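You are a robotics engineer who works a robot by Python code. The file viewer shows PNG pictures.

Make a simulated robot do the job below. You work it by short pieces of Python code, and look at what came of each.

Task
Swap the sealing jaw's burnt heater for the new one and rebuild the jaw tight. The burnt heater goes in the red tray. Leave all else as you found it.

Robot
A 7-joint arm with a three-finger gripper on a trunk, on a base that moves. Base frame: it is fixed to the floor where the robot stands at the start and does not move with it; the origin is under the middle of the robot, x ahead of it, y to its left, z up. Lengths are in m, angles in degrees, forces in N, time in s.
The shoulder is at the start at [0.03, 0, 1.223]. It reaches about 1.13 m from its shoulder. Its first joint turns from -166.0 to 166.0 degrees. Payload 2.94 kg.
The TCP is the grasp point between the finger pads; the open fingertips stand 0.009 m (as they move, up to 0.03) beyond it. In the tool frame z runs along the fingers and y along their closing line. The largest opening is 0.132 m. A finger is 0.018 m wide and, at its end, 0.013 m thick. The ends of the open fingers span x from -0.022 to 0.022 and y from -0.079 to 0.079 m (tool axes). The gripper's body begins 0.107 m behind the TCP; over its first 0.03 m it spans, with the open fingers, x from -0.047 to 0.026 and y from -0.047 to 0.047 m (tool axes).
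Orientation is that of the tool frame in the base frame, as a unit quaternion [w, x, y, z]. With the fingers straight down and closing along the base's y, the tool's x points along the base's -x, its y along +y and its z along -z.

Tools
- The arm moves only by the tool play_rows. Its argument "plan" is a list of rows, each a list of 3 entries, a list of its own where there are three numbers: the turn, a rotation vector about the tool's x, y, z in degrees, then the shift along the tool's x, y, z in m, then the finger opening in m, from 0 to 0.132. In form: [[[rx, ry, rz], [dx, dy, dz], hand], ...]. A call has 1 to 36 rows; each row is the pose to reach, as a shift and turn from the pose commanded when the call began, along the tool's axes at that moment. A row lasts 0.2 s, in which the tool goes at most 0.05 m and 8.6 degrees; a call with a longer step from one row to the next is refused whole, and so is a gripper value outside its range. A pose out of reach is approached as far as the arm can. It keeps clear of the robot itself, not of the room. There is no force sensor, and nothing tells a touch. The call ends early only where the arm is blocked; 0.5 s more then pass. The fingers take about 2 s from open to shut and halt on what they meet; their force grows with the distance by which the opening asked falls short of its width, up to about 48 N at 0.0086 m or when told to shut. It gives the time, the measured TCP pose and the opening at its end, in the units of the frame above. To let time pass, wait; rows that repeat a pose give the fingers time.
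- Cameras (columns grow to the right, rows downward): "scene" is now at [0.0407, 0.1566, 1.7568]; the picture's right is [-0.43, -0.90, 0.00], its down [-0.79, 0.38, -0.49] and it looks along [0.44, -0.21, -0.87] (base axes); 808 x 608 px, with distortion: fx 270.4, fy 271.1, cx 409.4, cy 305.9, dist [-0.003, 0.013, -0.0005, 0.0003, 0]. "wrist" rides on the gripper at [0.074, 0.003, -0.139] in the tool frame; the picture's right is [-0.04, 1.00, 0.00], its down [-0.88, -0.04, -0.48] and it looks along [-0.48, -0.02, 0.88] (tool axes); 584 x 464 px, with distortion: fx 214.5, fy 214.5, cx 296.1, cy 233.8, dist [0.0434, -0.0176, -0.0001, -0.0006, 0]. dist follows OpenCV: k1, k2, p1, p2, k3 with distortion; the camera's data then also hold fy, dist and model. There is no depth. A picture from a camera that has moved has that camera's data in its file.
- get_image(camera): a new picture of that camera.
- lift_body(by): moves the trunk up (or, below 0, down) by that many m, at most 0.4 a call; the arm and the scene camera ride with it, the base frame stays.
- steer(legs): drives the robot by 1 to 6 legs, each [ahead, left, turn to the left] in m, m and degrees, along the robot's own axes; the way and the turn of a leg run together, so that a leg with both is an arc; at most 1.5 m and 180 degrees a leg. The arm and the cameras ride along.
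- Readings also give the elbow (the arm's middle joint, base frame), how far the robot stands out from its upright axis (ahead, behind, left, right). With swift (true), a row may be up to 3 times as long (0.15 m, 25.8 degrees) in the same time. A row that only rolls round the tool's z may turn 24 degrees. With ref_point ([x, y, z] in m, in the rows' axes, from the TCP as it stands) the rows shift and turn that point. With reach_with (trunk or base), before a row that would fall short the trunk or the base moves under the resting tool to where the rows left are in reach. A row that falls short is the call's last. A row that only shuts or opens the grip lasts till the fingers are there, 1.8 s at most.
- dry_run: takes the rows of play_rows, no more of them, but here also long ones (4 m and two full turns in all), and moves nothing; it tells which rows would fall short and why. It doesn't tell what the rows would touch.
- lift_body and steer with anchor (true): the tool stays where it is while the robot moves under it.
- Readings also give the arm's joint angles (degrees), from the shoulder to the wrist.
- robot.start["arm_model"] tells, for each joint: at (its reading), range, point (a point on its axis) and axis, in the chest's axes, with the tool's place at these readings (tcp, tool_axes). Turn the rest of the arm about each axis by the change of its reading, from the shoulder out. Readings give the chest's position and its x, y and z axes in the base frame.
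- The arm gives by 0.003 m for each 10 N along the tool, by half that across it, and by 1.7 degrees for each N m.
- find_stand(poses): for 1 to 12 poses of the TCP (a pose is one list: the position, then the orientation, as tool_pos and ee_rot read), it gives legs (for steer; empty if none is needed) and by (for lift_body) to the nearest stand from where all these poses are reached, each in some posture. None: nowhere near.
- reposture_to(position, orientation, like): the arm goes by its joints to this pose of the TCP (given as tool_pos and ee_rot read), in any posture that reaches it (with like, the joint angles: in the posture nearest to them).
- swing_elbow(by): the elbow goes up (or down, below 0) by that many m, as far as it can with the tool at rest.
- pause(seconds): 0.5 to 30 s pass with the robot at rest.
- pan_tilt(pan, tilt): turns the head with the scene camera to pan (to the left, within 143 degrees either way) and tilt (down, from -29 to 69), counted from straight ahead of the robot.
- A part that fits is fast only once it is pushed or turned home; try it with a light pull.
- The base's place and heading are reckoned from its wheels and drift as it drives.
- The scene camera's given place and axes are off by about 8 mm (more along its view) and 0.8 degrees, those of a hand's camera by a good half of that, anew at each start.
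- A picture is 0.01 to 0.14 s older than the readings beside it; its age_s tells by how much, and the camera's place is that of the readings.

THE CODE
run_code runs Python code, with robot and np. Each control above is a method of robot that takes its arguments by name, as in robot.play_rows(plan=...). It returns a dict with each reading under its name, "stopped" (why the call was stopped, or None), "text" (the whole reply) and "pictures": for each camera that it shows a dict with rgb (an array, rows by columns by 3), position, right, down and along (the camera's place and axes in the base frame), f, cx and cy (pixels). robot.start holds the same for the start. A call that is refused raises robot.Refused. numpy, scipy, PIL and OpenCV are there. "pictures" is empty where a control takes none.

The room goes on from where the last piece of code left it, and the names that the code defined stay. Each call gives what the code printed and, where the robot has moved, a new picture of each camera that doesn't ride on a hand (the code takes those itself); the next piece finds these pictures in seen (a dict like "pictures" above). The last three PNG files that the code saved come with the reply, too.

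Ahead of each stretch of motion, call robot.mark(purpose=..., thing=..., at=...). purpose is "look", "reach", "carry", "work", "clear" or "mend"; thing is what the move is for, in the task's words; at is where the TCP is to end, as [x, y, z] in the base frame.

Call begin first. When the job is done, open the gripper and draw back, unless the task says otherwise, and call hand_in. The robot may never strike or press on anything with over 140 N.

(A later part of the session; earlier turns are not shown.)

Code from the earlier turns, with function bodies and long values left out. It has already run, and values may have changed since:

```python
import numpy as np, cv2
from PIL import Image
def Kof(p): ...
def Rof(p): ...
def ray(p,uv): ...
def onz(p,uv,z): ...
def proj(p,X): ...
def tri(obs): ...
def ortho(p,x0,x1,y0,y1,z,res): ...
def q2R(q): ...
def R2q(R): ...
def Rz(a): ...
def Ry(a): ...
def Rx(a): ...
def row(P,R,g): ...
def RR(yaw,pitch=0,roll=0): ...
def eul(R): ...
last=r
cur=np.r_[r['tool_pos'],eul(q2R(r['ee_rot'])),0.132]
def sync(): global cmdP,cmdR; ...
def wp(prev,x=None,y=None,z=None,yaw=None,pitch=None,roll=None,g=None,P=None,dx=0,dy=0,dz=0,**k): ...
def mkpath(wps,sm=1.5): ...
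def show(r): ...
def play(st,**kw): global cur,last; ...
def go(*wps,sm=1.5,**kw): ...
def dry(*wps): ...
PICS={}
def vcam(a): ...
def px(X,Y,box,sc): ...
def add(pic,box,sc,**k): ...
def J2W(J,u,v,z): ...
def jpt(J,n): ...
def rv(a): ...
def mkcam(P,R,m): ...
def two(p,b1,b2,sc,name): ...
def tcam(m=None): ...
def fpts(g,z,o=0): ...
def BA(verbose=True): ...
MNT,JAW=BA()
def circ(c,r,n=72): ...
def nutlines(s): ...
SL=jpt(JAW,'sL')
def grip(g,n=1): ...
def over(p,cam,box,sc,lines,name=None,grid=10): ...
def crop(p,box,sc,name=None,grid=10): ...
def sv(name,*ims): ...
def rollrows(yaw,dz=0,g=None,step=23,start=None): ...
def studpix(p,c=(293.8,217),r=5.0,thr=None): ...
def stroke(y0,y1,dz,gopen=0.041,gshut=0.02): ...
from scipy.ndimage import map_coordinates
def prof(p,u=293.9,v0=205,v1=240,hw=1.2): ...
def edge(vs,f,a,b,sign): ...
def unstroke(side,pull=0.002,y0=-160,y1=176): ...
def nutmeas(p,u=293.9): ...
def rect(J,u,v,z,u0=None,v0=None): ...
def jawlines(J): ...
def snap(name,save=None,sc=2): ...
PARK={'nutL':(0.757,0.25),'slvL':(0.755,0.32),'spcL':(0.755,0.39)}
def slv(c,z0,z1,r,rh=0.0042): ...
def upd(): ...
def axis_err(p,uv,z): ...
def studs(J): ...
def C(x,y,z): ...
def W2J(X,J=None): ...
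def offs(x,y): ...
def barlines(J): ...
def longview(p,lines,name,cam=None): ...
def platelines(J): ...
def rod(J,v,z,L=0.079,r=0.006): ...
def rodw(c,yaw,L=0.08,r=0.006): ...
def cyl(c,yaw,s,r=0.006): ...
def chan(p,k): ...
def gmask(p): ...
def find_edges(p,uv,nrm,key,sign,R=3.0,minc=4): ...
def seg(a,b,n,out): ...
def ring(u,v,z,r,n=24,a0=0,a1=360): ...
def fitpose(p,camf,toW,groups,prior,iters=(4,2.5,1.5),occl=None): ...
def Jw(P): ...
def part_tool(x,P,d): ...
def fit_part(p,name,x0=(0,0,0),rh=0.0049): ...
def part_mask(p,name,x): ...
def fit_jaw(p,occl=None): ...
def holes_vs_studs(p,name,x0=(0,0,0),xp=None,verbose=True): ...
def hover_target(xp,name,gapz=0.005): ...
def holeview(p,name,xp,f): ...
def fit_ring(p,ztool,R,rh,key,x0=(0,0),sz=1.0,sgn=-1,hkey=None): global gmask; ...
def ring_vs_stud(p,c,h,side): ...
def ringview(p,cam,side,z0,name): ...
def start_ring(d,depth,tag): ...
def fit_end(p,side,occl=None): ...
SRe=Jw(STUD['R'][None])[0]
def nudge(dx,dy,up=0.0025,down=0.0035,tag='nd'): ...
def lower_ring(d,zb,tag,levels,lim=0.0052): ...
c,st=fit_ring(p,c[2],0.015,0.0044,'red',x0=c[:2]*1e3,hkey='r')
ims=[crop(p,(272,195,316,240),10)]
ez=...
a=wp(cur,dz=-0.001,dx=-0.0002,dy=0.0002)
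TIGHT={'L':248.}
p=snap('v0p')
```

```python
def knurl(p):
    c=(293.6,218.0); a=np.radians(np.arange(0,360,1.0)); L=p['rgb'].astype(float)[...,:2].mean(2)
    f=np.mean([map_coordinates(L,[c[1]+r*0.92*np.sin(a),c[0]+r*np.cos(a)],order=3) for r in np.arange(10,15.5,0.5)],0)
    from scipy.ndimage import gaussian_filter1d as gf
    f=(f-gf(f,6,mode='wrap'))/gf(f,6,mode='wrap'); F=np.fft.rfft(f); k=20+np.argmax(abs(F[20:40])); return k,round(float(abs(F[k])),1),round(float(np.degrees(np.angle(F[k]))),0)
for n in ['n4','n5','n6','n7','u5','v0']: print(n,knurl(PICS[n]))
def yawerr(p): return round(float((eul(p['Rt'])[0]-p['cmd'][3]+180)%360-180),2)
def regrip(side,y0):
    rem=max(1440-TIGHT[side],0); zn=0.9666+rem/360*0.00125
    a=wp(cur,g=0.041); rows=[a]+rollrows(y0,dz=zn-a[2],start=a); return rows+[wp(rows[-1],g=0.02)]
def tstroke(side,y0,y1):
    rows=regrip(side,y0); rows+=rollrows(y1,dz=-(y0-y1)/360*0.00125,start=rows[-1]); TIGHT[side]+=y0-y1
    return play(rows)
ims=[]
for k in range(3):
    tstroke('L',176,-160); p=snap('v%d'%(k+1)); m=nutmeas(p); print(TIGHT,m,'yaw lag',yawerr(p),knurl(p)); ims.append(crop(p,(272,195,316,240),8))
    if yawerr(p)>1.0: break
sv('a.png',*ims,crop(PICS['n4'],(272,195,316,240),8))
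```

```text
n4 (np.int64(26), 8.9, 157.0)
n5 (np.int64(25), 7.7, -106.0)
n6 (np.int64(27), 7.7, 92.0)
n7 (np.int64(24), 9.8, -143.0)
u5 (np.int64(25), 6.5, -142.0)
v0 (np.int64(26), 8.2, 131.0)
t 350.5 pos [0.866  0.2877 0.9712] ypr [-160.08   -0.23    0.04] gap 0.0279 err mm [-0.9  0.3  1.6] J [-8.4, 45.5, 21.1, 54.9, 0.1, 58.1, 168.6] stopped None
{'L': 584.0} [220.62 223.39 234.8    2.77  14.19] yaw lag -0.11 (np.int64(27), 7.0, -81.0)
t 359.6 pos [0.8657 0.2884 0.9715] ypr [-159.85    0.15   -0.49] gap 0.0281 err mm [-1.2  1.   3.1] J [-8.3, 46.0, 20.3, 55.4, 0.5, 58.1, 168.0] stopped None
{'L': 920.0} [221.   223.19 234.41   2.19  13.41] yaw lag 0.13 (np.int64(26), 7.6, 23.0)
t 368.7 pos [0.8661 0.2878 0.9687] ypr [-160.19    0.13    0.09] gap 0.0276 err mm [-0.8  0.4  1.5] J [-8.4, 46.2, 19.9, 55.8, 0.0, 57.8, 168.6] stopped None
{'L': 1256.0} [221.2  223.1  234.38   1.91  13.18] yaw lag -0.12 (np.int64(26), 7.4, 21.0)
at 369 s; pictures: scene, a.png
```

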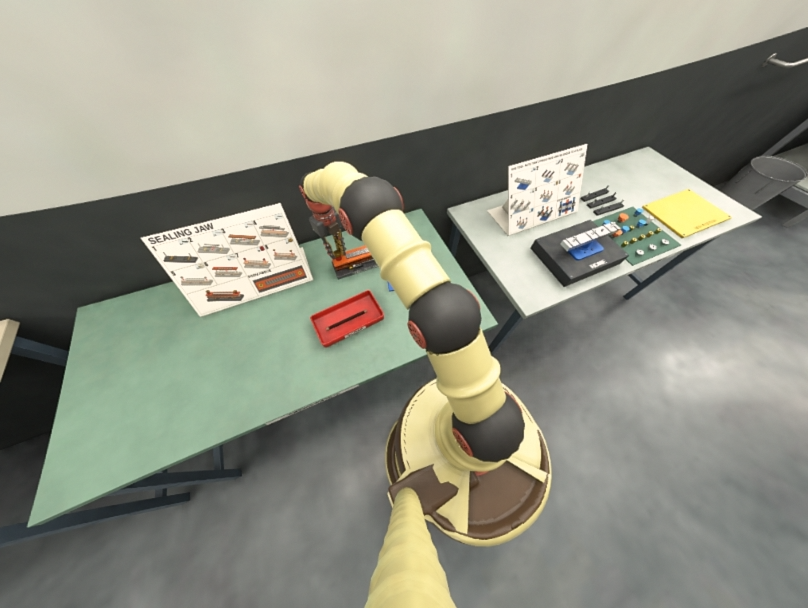

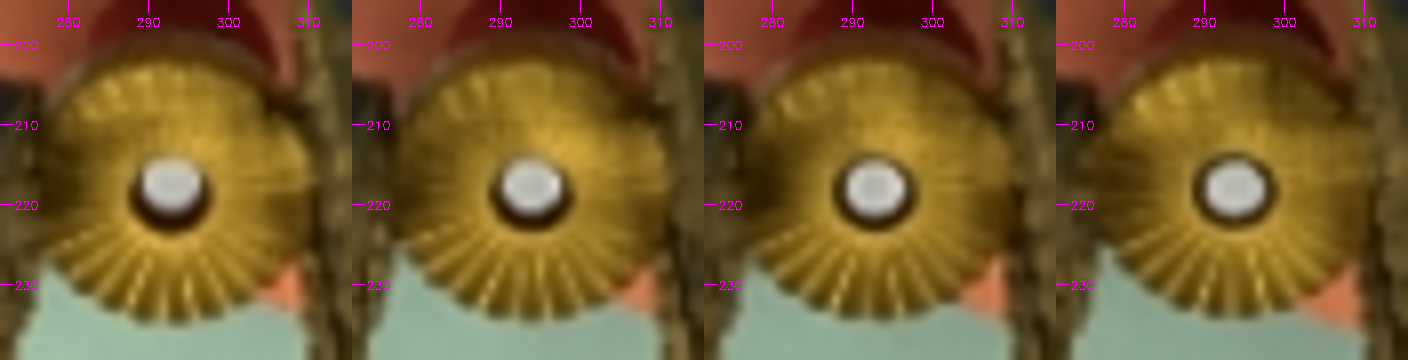

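```python
def finish(side,y0,first,step,n,tag,lim=1.0):
    rows=regrip(side,y0); rows+=rollrows(y0-first,dz=-first/360*0.00125,start=rows[-1]); TIGHT[side]+=first; play(rows)
    return more(side,step,n,tag,lim)
def more(side,step,n,tag,lim=1.0,check_first=True):
    ims=[]
    for k in range(n+1):
        if k or check_first:
            p=snap(tag+str(k)); print(TIGHT[side],'yaw',cur[3],'lag',yawerr(p),'J7',last['joint angles'][6],nutmeas(p)); ims.append(crop(p,(272,195,316,240),6))
            if yawerr(p)>lim: break
        if k==n: break
        play([wp(cur,yaw=cur[3]-step*f) for f in (0.25,0.75,1.0)]); TIGHT[side]+=step
    sv('a.png',*ims[-6:]); return p
p=finish('L',176,140,30,5,'w')
```

```text
t 376.2 pos [0.8661 0.2883 0.9691] ypr [35.89 -0.18 -0.18] gap 0.028 err mm [-0.8  0.9  2.3] J [-8.4, 46.2, 19.8, 55.9, 0.0, 57.7, -27.4] stopped None
1396.0 yaw 36.0 lag -0.09 J7 -27.4 [221.16 221.62 234.09   0.46  12.93]
t 377.1 pos [0.8658 0.2882 0.969 ] ypr [ 6.19 -0.22  0.13] gap 0.028 err mm [-1.1  0.8  2.2] J [-8.3, 46.4, 19.7, 55.7, 0.1, 58.1, 2.3] stopped None
1426.0 yaw 6.0 lag 0.09 J7 2.3 [221.11 221.8  234.07   0.7   12.97]
t 378.0 pos [0.8656 0.2884 0.9688] ypr [-23.54  -0.54  -0.23] gap 0.028 err mm [-1.3  1.   2. ] J [-8.4, 46.7, 19.5, 55.5, 0.1, 58.5, 31.8] stopped None
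1456.0 yaw -24.0 lag 0.55 J7 31.8 [221.09 222.28 234.06   1.19  12.97]
t 378.9 pos [0.8659 0.2899 0.9693] ypr [-53.23  -0.56  -0.41] gap 0.0276 err mm [-1.   2.5  2.5] J [-8.4, 46.7, 19.5, 55.5, 0.4, 58.5, 61.5] stopped None
1486.0 yaw -54.0 lag 0.71 J7 61.5 [223.52 224.85 236.52   1.34  13.  ]
t 379.8 pos [0.8646 0.2894 0.9691] ypr [-83.03  -0.19  -0.48] gap 0.0288 err mm [-2.3  2.   2.3] J [-8.4, 46.7, 19.5, 55.6, 0.3, 58.4, 91.3] stopped None
1516.0 yaw -84.0 lag 0.97 J7 91.3 [216.36 224.59 238.36   8.23  22.  ]
t 380.7 pos [0.8658 0.2897 0.9677] ypr [-113.67    0.19   -0.13] gap 0.0281 err mm [-1.1  2.3  0.9] J [-8.5, 46.4, 19.7, 55.9, 0.0, 57.8, 122.2] stopped None
1546.0 yaw -114.0 lag 0.34 J7 122.2 [223.54 224.61 238.25   1.07  14.71]
at 381 s; pictures: scene, a.png
```

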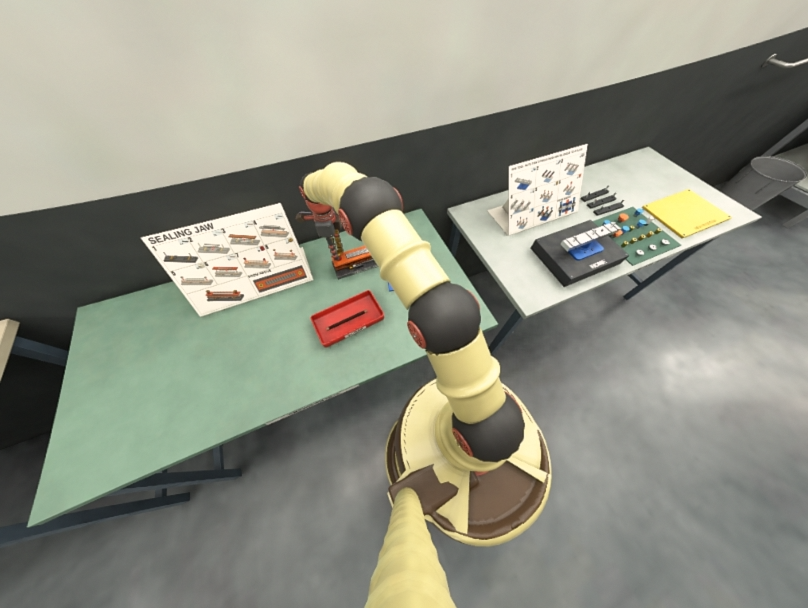

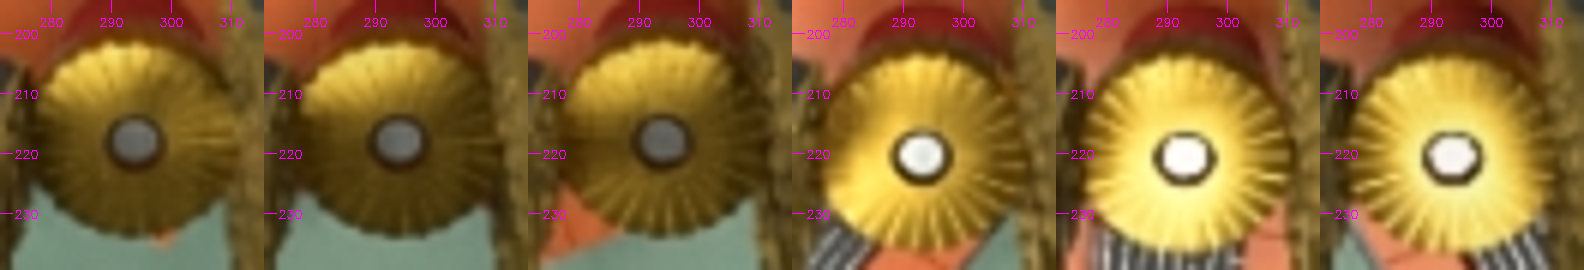

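```python
def holec(p):
    "centre of the nut's top face, from the stud tip"
    b=p['rgb'][...,2].astype(float); g=p['rgb'][...,0].astype(float)
    r=(b+1)/(g+1); r=cv2.GaussianBlur(r,(0,0),1.5); sub=r[212:226,288:299]; j,i=np.unravel_index(np.argmax(sub),sub.shape); c=np.array([288+i,212+j],float)
    for _ in range(3): c=studpix(p,c,4.6)[:2]
    return c
def ribs(p,N=None):
    cam=p['cam']; C0=onz(cam,holec(p),JAW['sz']); a=np.radians(np.arange(0,360,1.0)); L=p['rgb'].astype(float)[...,:2].mean(2)
    f=0
    for r in np.arange(0.0095,0.0136,0.0005):
        uv=proj(cam,C0+r*np.c_[np.cos(a),np.sin(a),0*a]); f=f+map_coordinates(L,[uv[:,1],uv[:,0]],order=3)
    from scipy.ndimage import gaussian_filter1d as gf
    f=(f-gf(f,6,mode='wrap'))/gf(f,6,mode='wrap'); return f
for n in ['w0','w1','w2','w3','w4','w5','n3','n4']:
    f=ribs(PICS[n]); F=abs(np.fft.rfft(f)); print(n,F[22:32].round(1))
def rect_nut(p,sc=12):
    cam=p['cam']; C0=onz(cam,holec(p),JAW['sz']); g=np.arange(-0.018,0.018,0.001/8); X,Y=np.meshgrid(g,g)
    uv=proj(cam,np.c_[C0[0]-Y.ravel(),C0[1]-X.ravel(),np.full(X.size,C0[2])]).astype(np.float32).reshape(X.shape+(2,))
    return cv2.remap(p['rgb'],uv[...,0],uv[...,1],cv2.INTER_CUBIC)
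sv('a.png',*[rect_nut(PICS[n]) for n in ['w1','w2','w3','w4','w5']])
```

```text
w0 [0.3 2.2 3.8 7.2 3.9 2.  1.5 1.6 1.2 1.3]
w1 [2.1 1.4 5.  8.5 2.7 0.7 0.5 1.5 1.6 1.2]
w2 [ 1.6  2.4  8.1 10.3  3.8  4.2  0.3  1.5  1.3  0.3]
w3 [ 1.4  3.8 10.6 12.   5.   3.4  0.3  2.2  1.3  0.2]
w4 [ 0.7  9.7  8.2 11.3  4.4  4.4  1.1  0.7  0.3  0.2]
w5 [ 2.   7.8  4.5 10.5  5.1  4.4  0.5  1.   0.7  0.5]
n3 [ 1.2  2.6  6.7 10.1 10.4  5.6  1.9  1.1  1.1  0.2]
n4 [ 1.9  1.7  7.3 10.6 10.1  5.8  1.3  1.1  1.3  0.5]
at 381 s; pictures: a.png
```

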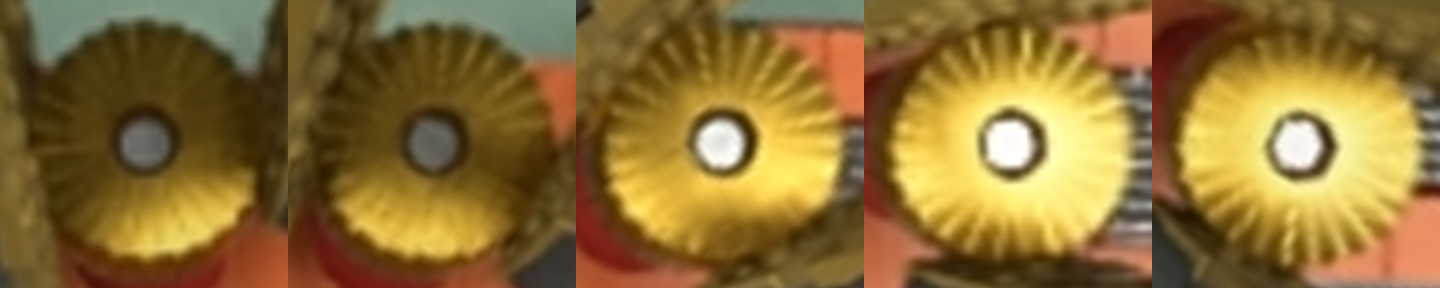

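```python
import inspect
print(list(PICS.keys())[-40:])
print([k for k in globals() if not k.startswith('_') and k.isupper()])
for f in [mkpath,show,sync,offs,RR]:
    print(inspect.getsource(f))
s=robot.get_image(camera='scene')['pictures']['scene']
Image.fromarray(s['rgb']).resize((1616,1216),Image.BICUBIC).save('s.png')
```

```text
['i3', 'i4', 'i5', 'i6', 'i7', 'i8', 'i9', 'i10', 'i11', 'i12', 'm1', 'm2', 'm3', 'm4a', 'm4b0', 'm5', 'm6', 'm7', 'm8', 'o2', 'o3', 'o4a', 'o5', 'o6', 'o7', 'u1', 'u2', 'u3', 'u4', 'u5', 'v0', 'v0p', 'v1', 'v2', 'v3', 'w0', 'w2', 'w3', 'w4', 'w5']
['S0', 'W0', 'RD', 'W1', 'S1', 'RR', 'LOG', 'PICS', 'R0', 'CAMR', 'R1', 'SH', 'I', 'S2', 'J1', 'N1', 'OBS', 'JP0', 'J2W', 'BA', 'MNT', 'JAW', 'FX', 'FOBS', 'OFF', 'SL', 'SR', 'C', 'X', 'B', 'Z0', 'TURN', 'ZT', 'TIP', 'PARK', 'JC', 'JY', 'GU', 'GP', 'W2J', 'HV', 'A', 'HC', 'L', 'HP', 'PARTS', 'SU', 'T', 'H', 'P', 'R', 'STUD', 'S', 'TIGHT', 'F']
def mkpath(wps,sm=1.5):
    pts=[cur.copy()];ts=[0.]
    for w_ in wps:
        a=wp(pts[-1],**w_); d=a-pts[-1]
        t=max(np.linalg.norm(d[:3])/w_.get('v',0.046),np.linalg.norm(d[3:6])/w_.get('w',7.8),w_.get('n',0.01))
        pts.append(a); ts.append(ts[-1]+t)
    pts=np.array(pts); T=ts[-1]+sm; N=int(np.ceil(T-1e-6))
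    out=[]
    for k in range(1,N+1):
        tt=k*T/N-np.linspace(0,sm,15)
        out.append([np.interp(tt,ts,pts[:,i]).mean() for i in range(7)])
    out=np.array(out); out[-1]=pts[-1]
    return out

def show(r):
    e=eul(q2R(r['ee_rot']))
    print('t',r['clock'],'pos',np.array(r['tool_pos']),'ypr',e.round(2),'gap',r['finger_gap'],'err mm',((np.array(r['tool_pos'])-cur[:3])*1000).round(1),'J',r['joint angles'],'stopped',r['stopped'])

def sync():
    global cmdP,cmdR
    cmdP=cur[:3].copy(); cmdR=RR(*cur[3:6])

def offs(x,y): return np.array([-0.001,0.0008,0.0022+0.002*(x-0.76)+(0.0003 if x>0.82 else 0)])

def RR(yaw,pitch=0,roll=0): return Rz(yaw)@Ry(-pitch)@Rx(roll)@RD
at 381 s; pictures: s.png
```

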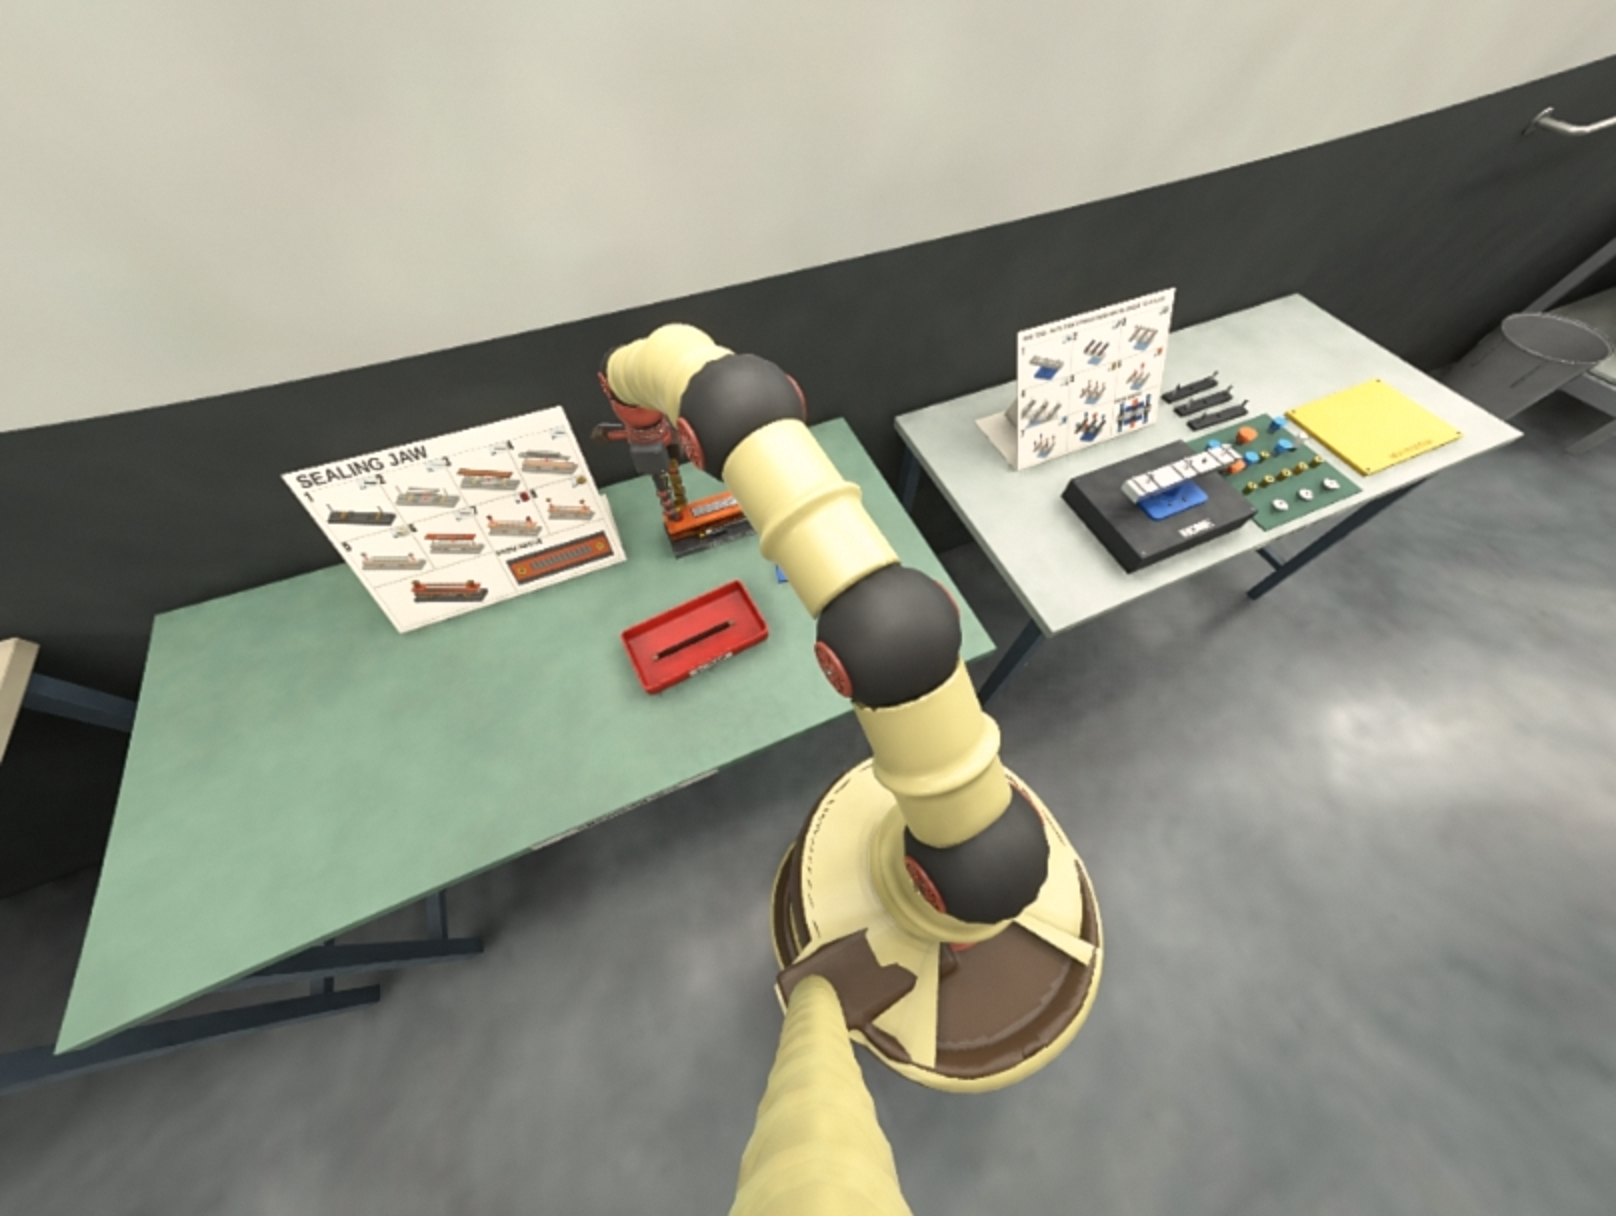

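```python
print(PARK)
tx,ty=0.766,0.019
robot.mark(purpose='clear',thing='left thumb nut',at=[0.866,0.288,0.995])
grip(0.044)
robot.mark(purpose='reach',thing='right thumb nut',at=[tx,ty,0.882])
W=[dict(z=0.995,v=0.025),dict(P=C(0.775,0.06,0.99),yaw=70,w=16,v=0.04),dict(P=C(tx,ty,0.94),yaw=88.2,v=0.035),dict(P=C(tx,ty,0.903),v=0.02)]
try:
    go(*W)
except robot.Refused as e:
    print('refused',e); W[1]['w']=7.8; go(*W)
p=snap('x0')
c,st=fit_ring(p,p['P'][2]-0.8618,0.015,0.0044,'red',hkey='r'); d=p['Rt']@(c-[0,0,0.0203])
print(c,st,d, p['P']+p['Rt']@c)
Image.fromarray(p['rgb']).resize((1168,928),Image.BICUBIC).save('w.png')
sv('a.png',crop(p,(244,150,344,250),8))
```

```text
{'nutL': (0.757, 0.25), 'slvL': (0.755, 0.32), 'spcL': (0.755, 0.39), 'nutR': (0.768, 0.02), 'slvR': (0.768, -0.05), 'spcR': (0.845, -0.065), 'guard': (0.48, 0.36), 'bar': (0.468, 0.03), 'plate': (0.565, 0.03)}
t 381.8 pos [0.8671 0.2883 0.9691] ypr [-113.67   -0.22   -0.13] gap 0.0434 err mm [0.2 0.9 2.3] J [-8.4, 46.2, 19.7, 55.9, 0.4, 57.7, 121.9] stopped None
refused row 3 steps farther than a row can; nothing moved
t 389.0 pos [0.7664 0.0187 0.9041] ypr [88.06  0.25 -0.24] gap 0.0434 err mm [-0.6  0.5  3.3] J [13.6, 36.4, 29.8, 70.9, 0.5, 42.3, -102.0] stopped None
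[-0.0021 -0.0017  0.043 ] [(20, 0.06), (32, 0.21)] [ 0.0018  0.0021 -0.0227] [0.7678 0.0208 0.861 ]
at 389 s; pictures: scene, w.png, a.png
```

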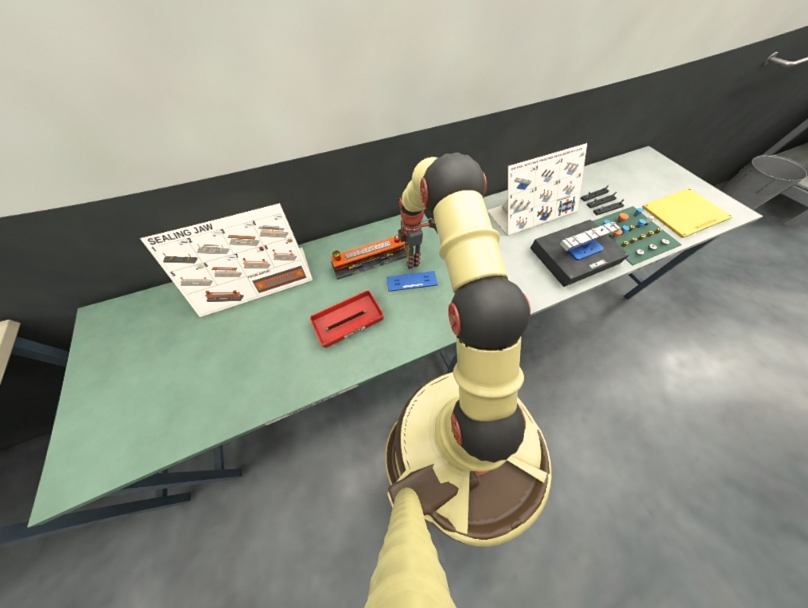

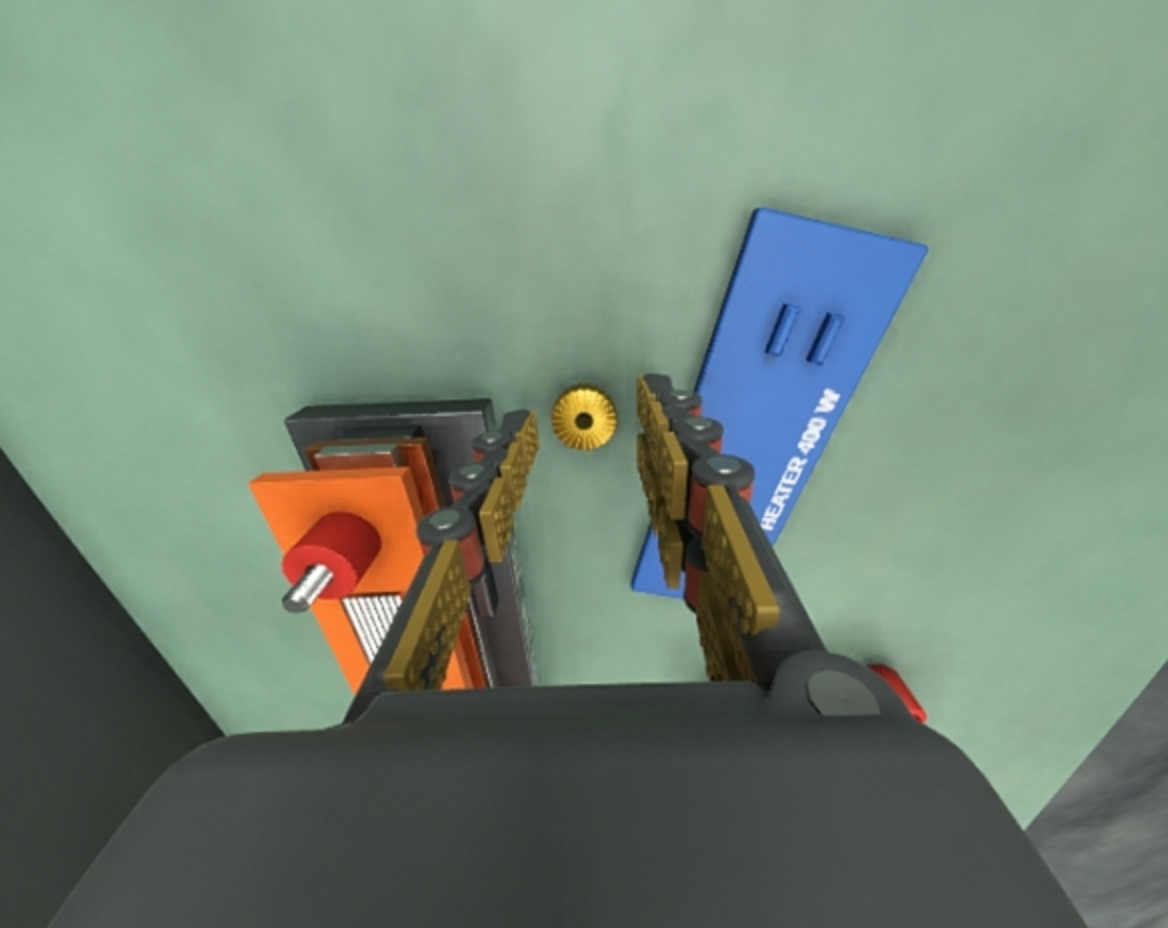

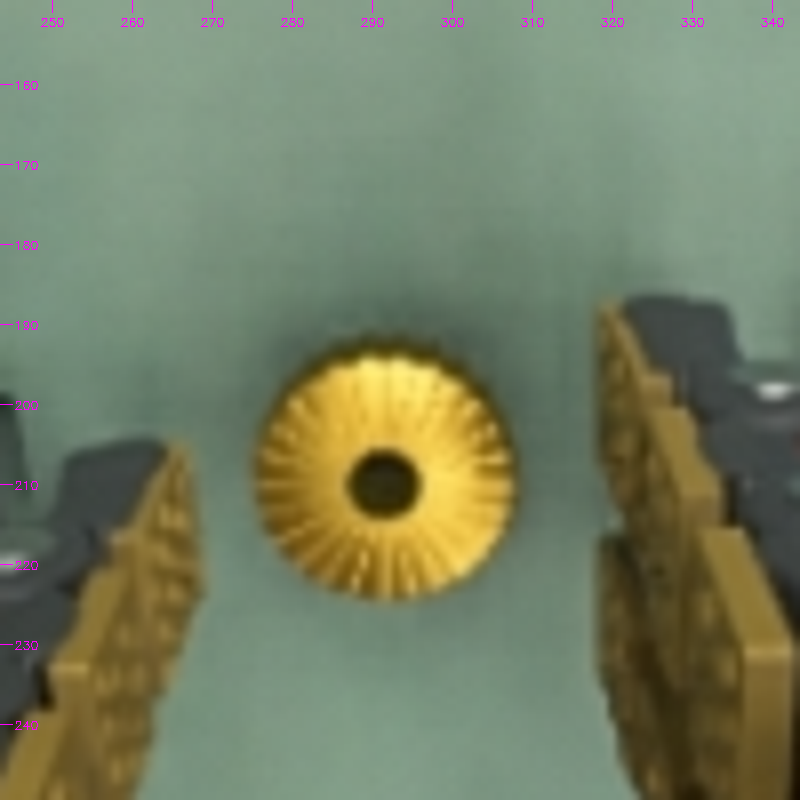

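```python
go(dict(dx=d[0]*.7,dy=d[1]*.7,dz=-0.0222,v=0.012)); grip(0.02)
p=snap('x1'); c,st=fit_ring(p,0.020,0.015,0.0044,'red',hkey='r'); print(c,st,p['P'])
sv('a.png',crop(p,(244,170,344,270),8))
```

```text
t 390.1 pos [0.7678 0.0206 0.8815] ypr [88.06  0.25 -0.24] gap 0.0434 err mm [-0.5  0.9  2.9] J [13.5, 38.4, 30.2, 69.9, 0.5, 41.0, -101.9] stopped None
t 391.5 pos [0.7682 0.0209 0.8816] ypr [88.06  0.33 -0.16] gap 0.0276 err mm [-0.1  1.2  3. ] J [13.5, 38.6, 30.2, 69.8, 0.5, 41.2, -101.9] stopped None
[0.0003 0.0002 0.0212] [(20, 0.02), (32, 0.2)] [0.7678 0.0208 0.8812]
at 392 s; pictures: scene, a.png
```

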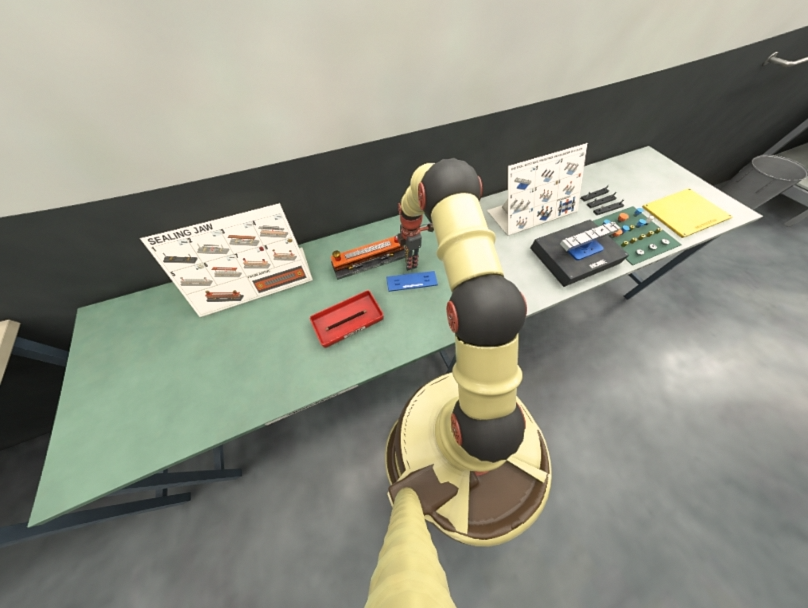

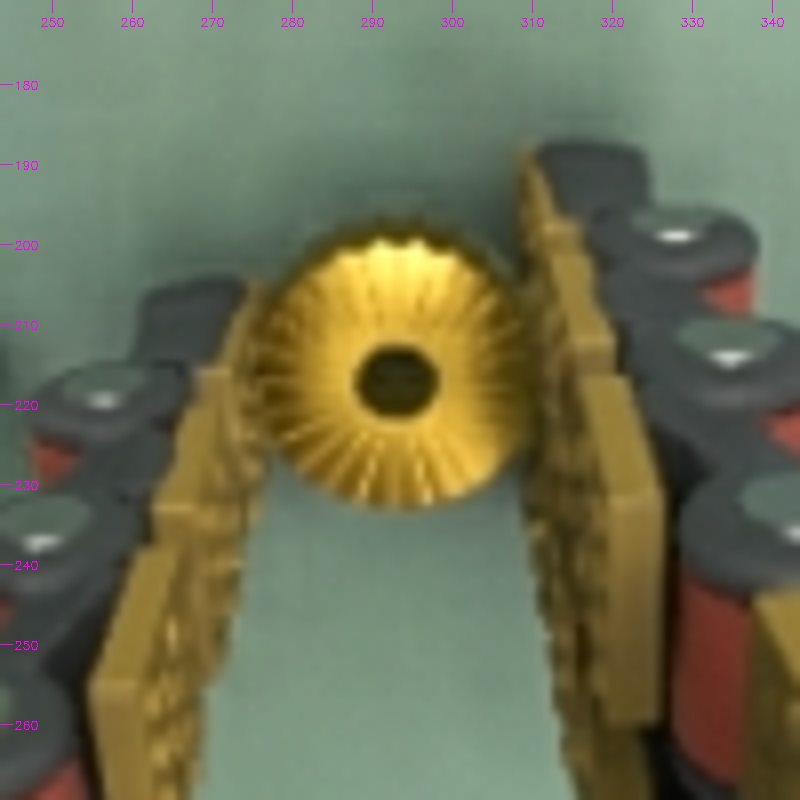

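```python
for k in ['u1','u2','u3','u4','u5','v0','v0p']:
    try: print(k,PICS[k]['cmd'],PICS[k]['P'],fit_ring(PICS[k],0.020,0.015,0.0044,'red',hkey='r'))
    except Exception as e: print(k,e)
zh=JAW['sz']+0.004+c[2]+0.014
t=SRe-RR(88.2)@np.r_[c[:2],0]+[0.0,0.0002,0]
print(zh,t,C(t[0],t[1],zh))
robot.mark(purpose='carry',thing='right thumb nut',at=[float(t[0]),float(t[1]),0.975])
go(dict(dz=0.04,v=0.025),dict(P=C(0.79,0.024,0.992),v=0.04),dict(P=C(t[0],t[1],1.002),v=0.035),dict(P=C(t[0],t[1],zh),v=0.008))
p=snap('x2'); c2,st=fit_ring(p,0.020,0.015,0.0044,'red',hkey='r'); print(c2,st)
d,cam=ring_vs_stud(p,c,0.0145,'R'); print(cur)
Image.fromarray(p['rgb']).resize((1168,928),Image.BICUBIC).save('w.png')
sv('a.png',crop(p,(244,170,344,270),8))
```

```text
u1 [ 0.759   0.2487  0.9008 88.2     0.      0.      0.044 ] [0.757  0.2498 0.9029] (array([-0.003 , -0.0003,  0.0201]), [(19, 0.33)])
u2 [ 0.7597  0.2487  0.8789 88.2     0.      0.      0.02  ] [0.7579 0.2494 0.8812] (array([-0.0008,  0.0007,  0.0207]), [(20, 0.01), (32, 0.15)])
u3 [ 0.8671  0.2865  0.9855 88.2     0.      0.      0.02  ] [0.8663 0.2867 0.9883] (array([-0.0004,  0.0008,  0.0203]), [(20, -0.0), (32, 0.01)])
u4 [ 0.8671  0.2872  0.9747 88.2     0.      0.      0.02  ] [0.8655 0.2876 0.978 ] (array([-0.0008,  0.0008,  0.0209]), [(20, 0.02), (32, 0.11)])
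u5 [ 0.8671  0.2872  0.97   88.2     0.      0.      0.02  ] [0.8652 0.2885 0.973 ] (array([-0.0005,  0.0008,  0.0203]), [(20, -0.0), (32, -0.02)])
v0 [   0.8669    0.2874    0.9678 -160.        0.        0.        0.02  ] [0.8647 0.2892 0.9717] (array([0.    , 0.0008, 0.0195]), [(20, -0.03), (29, -0.11)])
v0p [   0.8669    0.2874    0.9718 -160.        0.        0.        0.02  ] [0.8649 0.2892 0.9717] (array([0.    , 0.0008, 0.0195]), [(20, -0.02), (30, -0.16)])
0.9887299650386709 [0.8573 0.0384 0.9495] [np.float64(0.8582600309492239), np.float64(0.037607401010900446), np.float64(0.9860354449767725)]
t 393.8 pos [0.8582 0.0368 0.9874] ypr [88.06  0.33 -0.16] gap 0.0276 err mm [-0.1 -0.8  1.4] J [10.5, 44.4, 19.8, 56.8, 0.4, 58.7, -98.8] stopped None
[0.0009 0.0003 0.0204] [(16, -0.02), (32, 0.04)]
 ring [ 0.3  0.2 21.2] vs stud: readings [ 0.7 -0.6  2.1] picture [1.1 1.5 1.7] [(29, -0.01), (7, -0.59), (40, -0.04)]
[ 0.8583  0.0376  0.986  88.2     0.      0.      0.02  ]
at 394 s; pictures: scene, w.png, a.png
```

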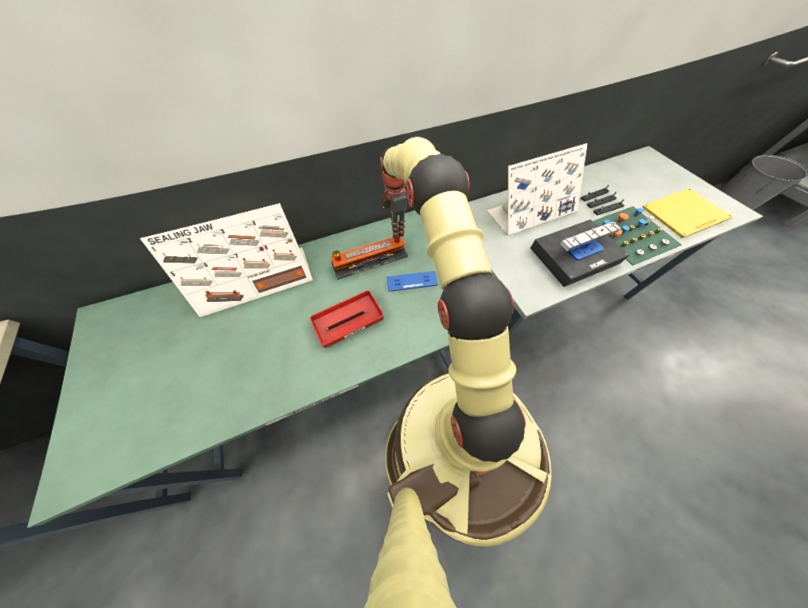

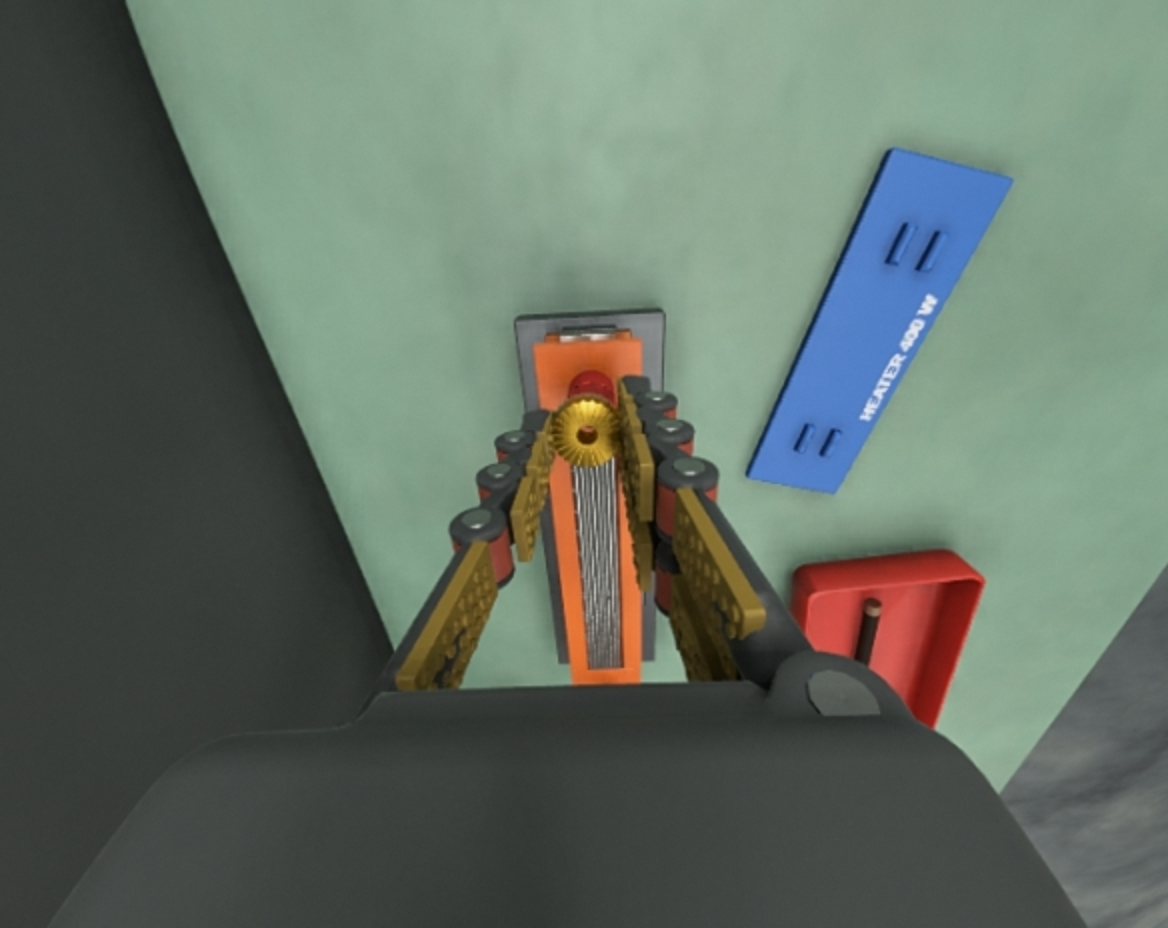

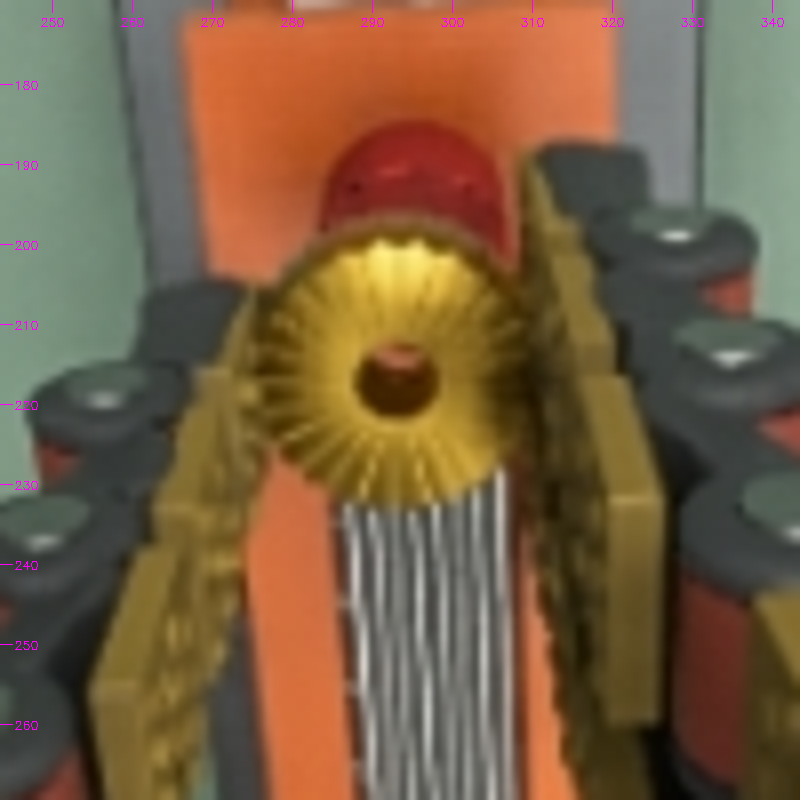

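```python
go(dict(dx=-0.0008,dy=0.0002,dz=-0.001,n=1),dict(z=0.9775-0.0028,v=0.004),sm=1)
p=snap('x3'); print('z err',(p['P']-cur[:3])*1e3, p['P'],cur); print(fit_ring(p,0.020,0.015,0.0044,'red',hkey='r'))
sv('a.png',crop(p,(264,190,324,250),10),crop(PICS['u4'],(264,190,324,250),10))
```

```text
t 395.1 pos [0.8584 0.0388 0.9769] ypr [88.06  0.32  0.01] gap 0.0276 err mm [0.9 1.  2.2] J [10.6, 45.0, 20.1, 56.7, 0.5, 57.9, -98.8] stopped None
z err [0.5339 0.6625 2.0828] [0.858  0.0385 0.9768] [ 0.8575  0.0378  0.9747 88.2     0.      0.      0.02  ]
(array([0.0003, 0.0002, 0.0213]), [(17, 0.05), (32, 0.18)])
at 395 s; pictures: scene, a.png
```

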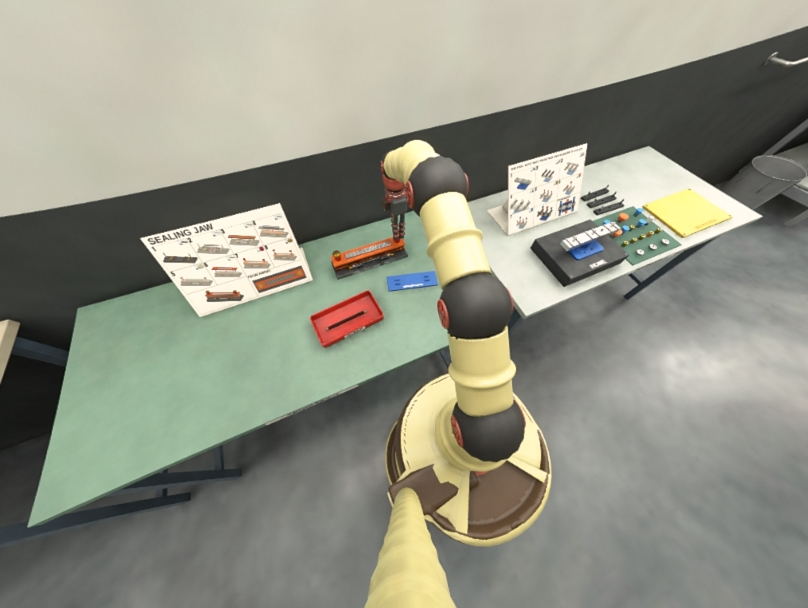

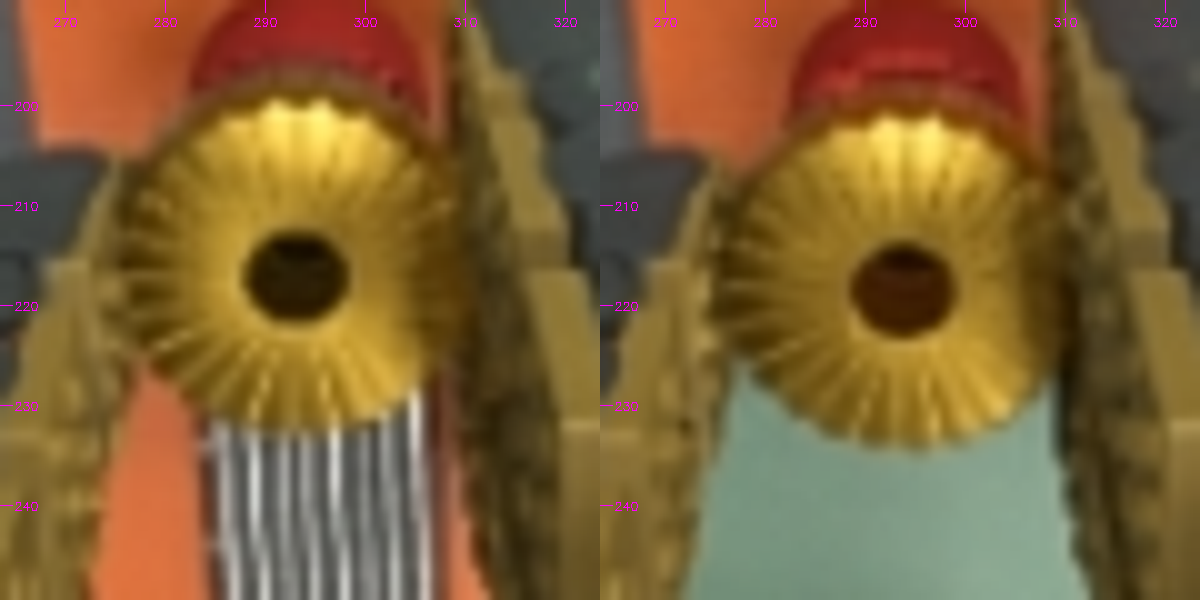

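```python
go(dict(z=0.970,v=0.003),sm=1)
p=snap('x4'); print('z err',(p['P']-cur[:3])*1e3, p['P'],cur); print(fit_ring(p,0.020,0.015,0.0044,'red',hkey='r'), nutmeas(p), nutmeas(PICS['u5']))
sv('a.png',crop(p,(264,190,324,250),10),crop(PICS['u5'],(264,190,324,250),10))
```

```text
t 396.0 pos [0.8574 0.0393 0.9731] ypr [88.06  0.33 -0.16] gap 0.0276 err mm [-0.1  1.5  3.1] J [10.6, 45.1, 20.3, 56.9, 0.5, 57.4, -98.9] stopped None
z err [-0.3695  1.1092  3.1389] [0.8571 0.0389 0.9731] [ 0.8575  0.0378  0.97   88.2     0.      0.      0.02  ]
(array([0.0006, 0.0001, 0.0207]), [(18, 0.01), (32, 0.09)]) [217.66 221.64 233.33   3.97  15.66] [219.07 222.91 234.4    3.84  15.32]
at 396 s; pictures: scene, a.png
```

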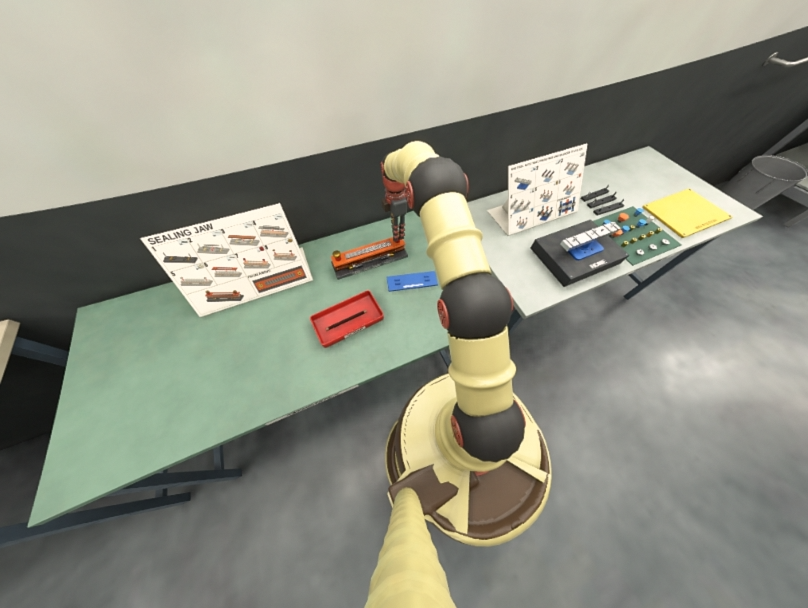

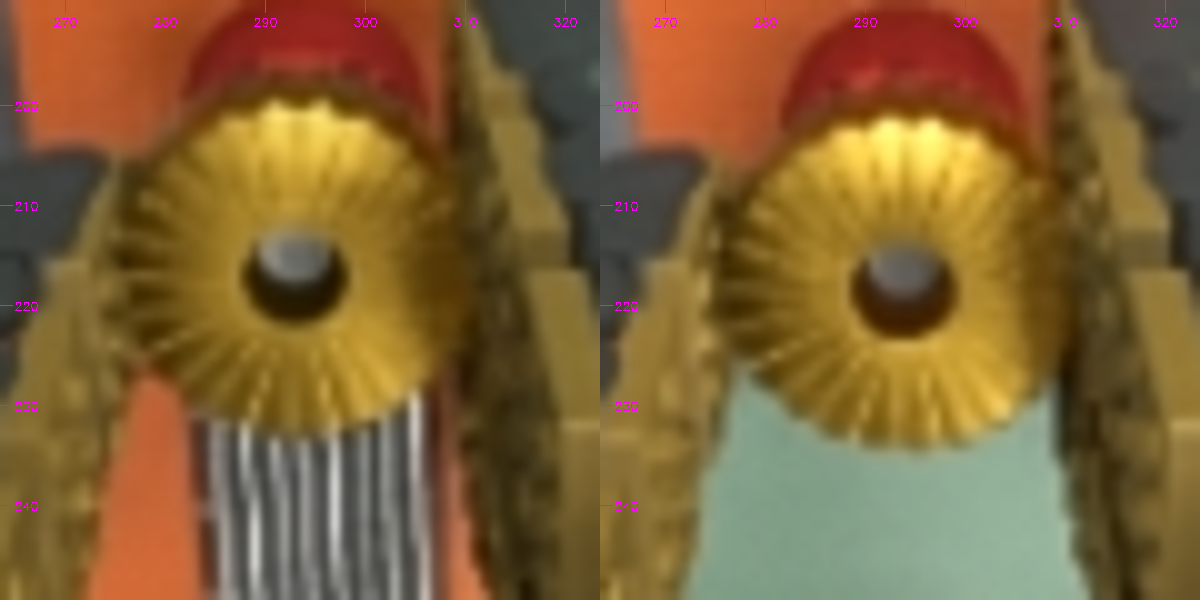

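```python
robot.mark(purpose='work',thing='right thumb nut',at=[0.857,0.038,0.969])
a=wp(cur,dz=-0.001); play([a]+rollrows(-179,dz=-0.0012,start=a,step=20)); TIGHT['R']=88+179
p0=snap('y0'); print(p0['P'],nutmeas(p0),yawerr(p0))
go(dict(dz=0.004,n=1),sm=1)
p1=snap('y0p'); print(p1['P'],nutmeas(p1),yawerr(p1),cur)
sv('a.png',crop(p0,(264,190,324,250),10),crop(p1,(264,190,324,250),10))
```

```text
t 399.7 pos [0.8567 0.038  0.9726] ypr [-178.74    0.23    0.11] gap 0.0276 err mm [-0.8  0.2  4.8] J [10.4, 45.6, 20.0, 56.6, -0.1, 57.8, 168.4] stopped None
[0.8561 0.0381 0.9722] [218.23 221.52 233.12   3.29  14.89] 0.29
t 400.2 pos [0.8567 0.038  0.9726] ypr [-178.74    0.34   -0.  ] gap 0.0276 err mm [-0.8  0.2  0.8] J [10.5, 45.5, 20.1, 56.7, -0.1, 57.8, 168.5] stopped None
[0.856  0.0382 0.9722] [218.24 221.54 233.1    3.3   14.86] 0.29 [   0.8575    0.0378    0.9718 -179.        0.        0.        0.02  ]
at 400 s; pictures: scene, a.png
```

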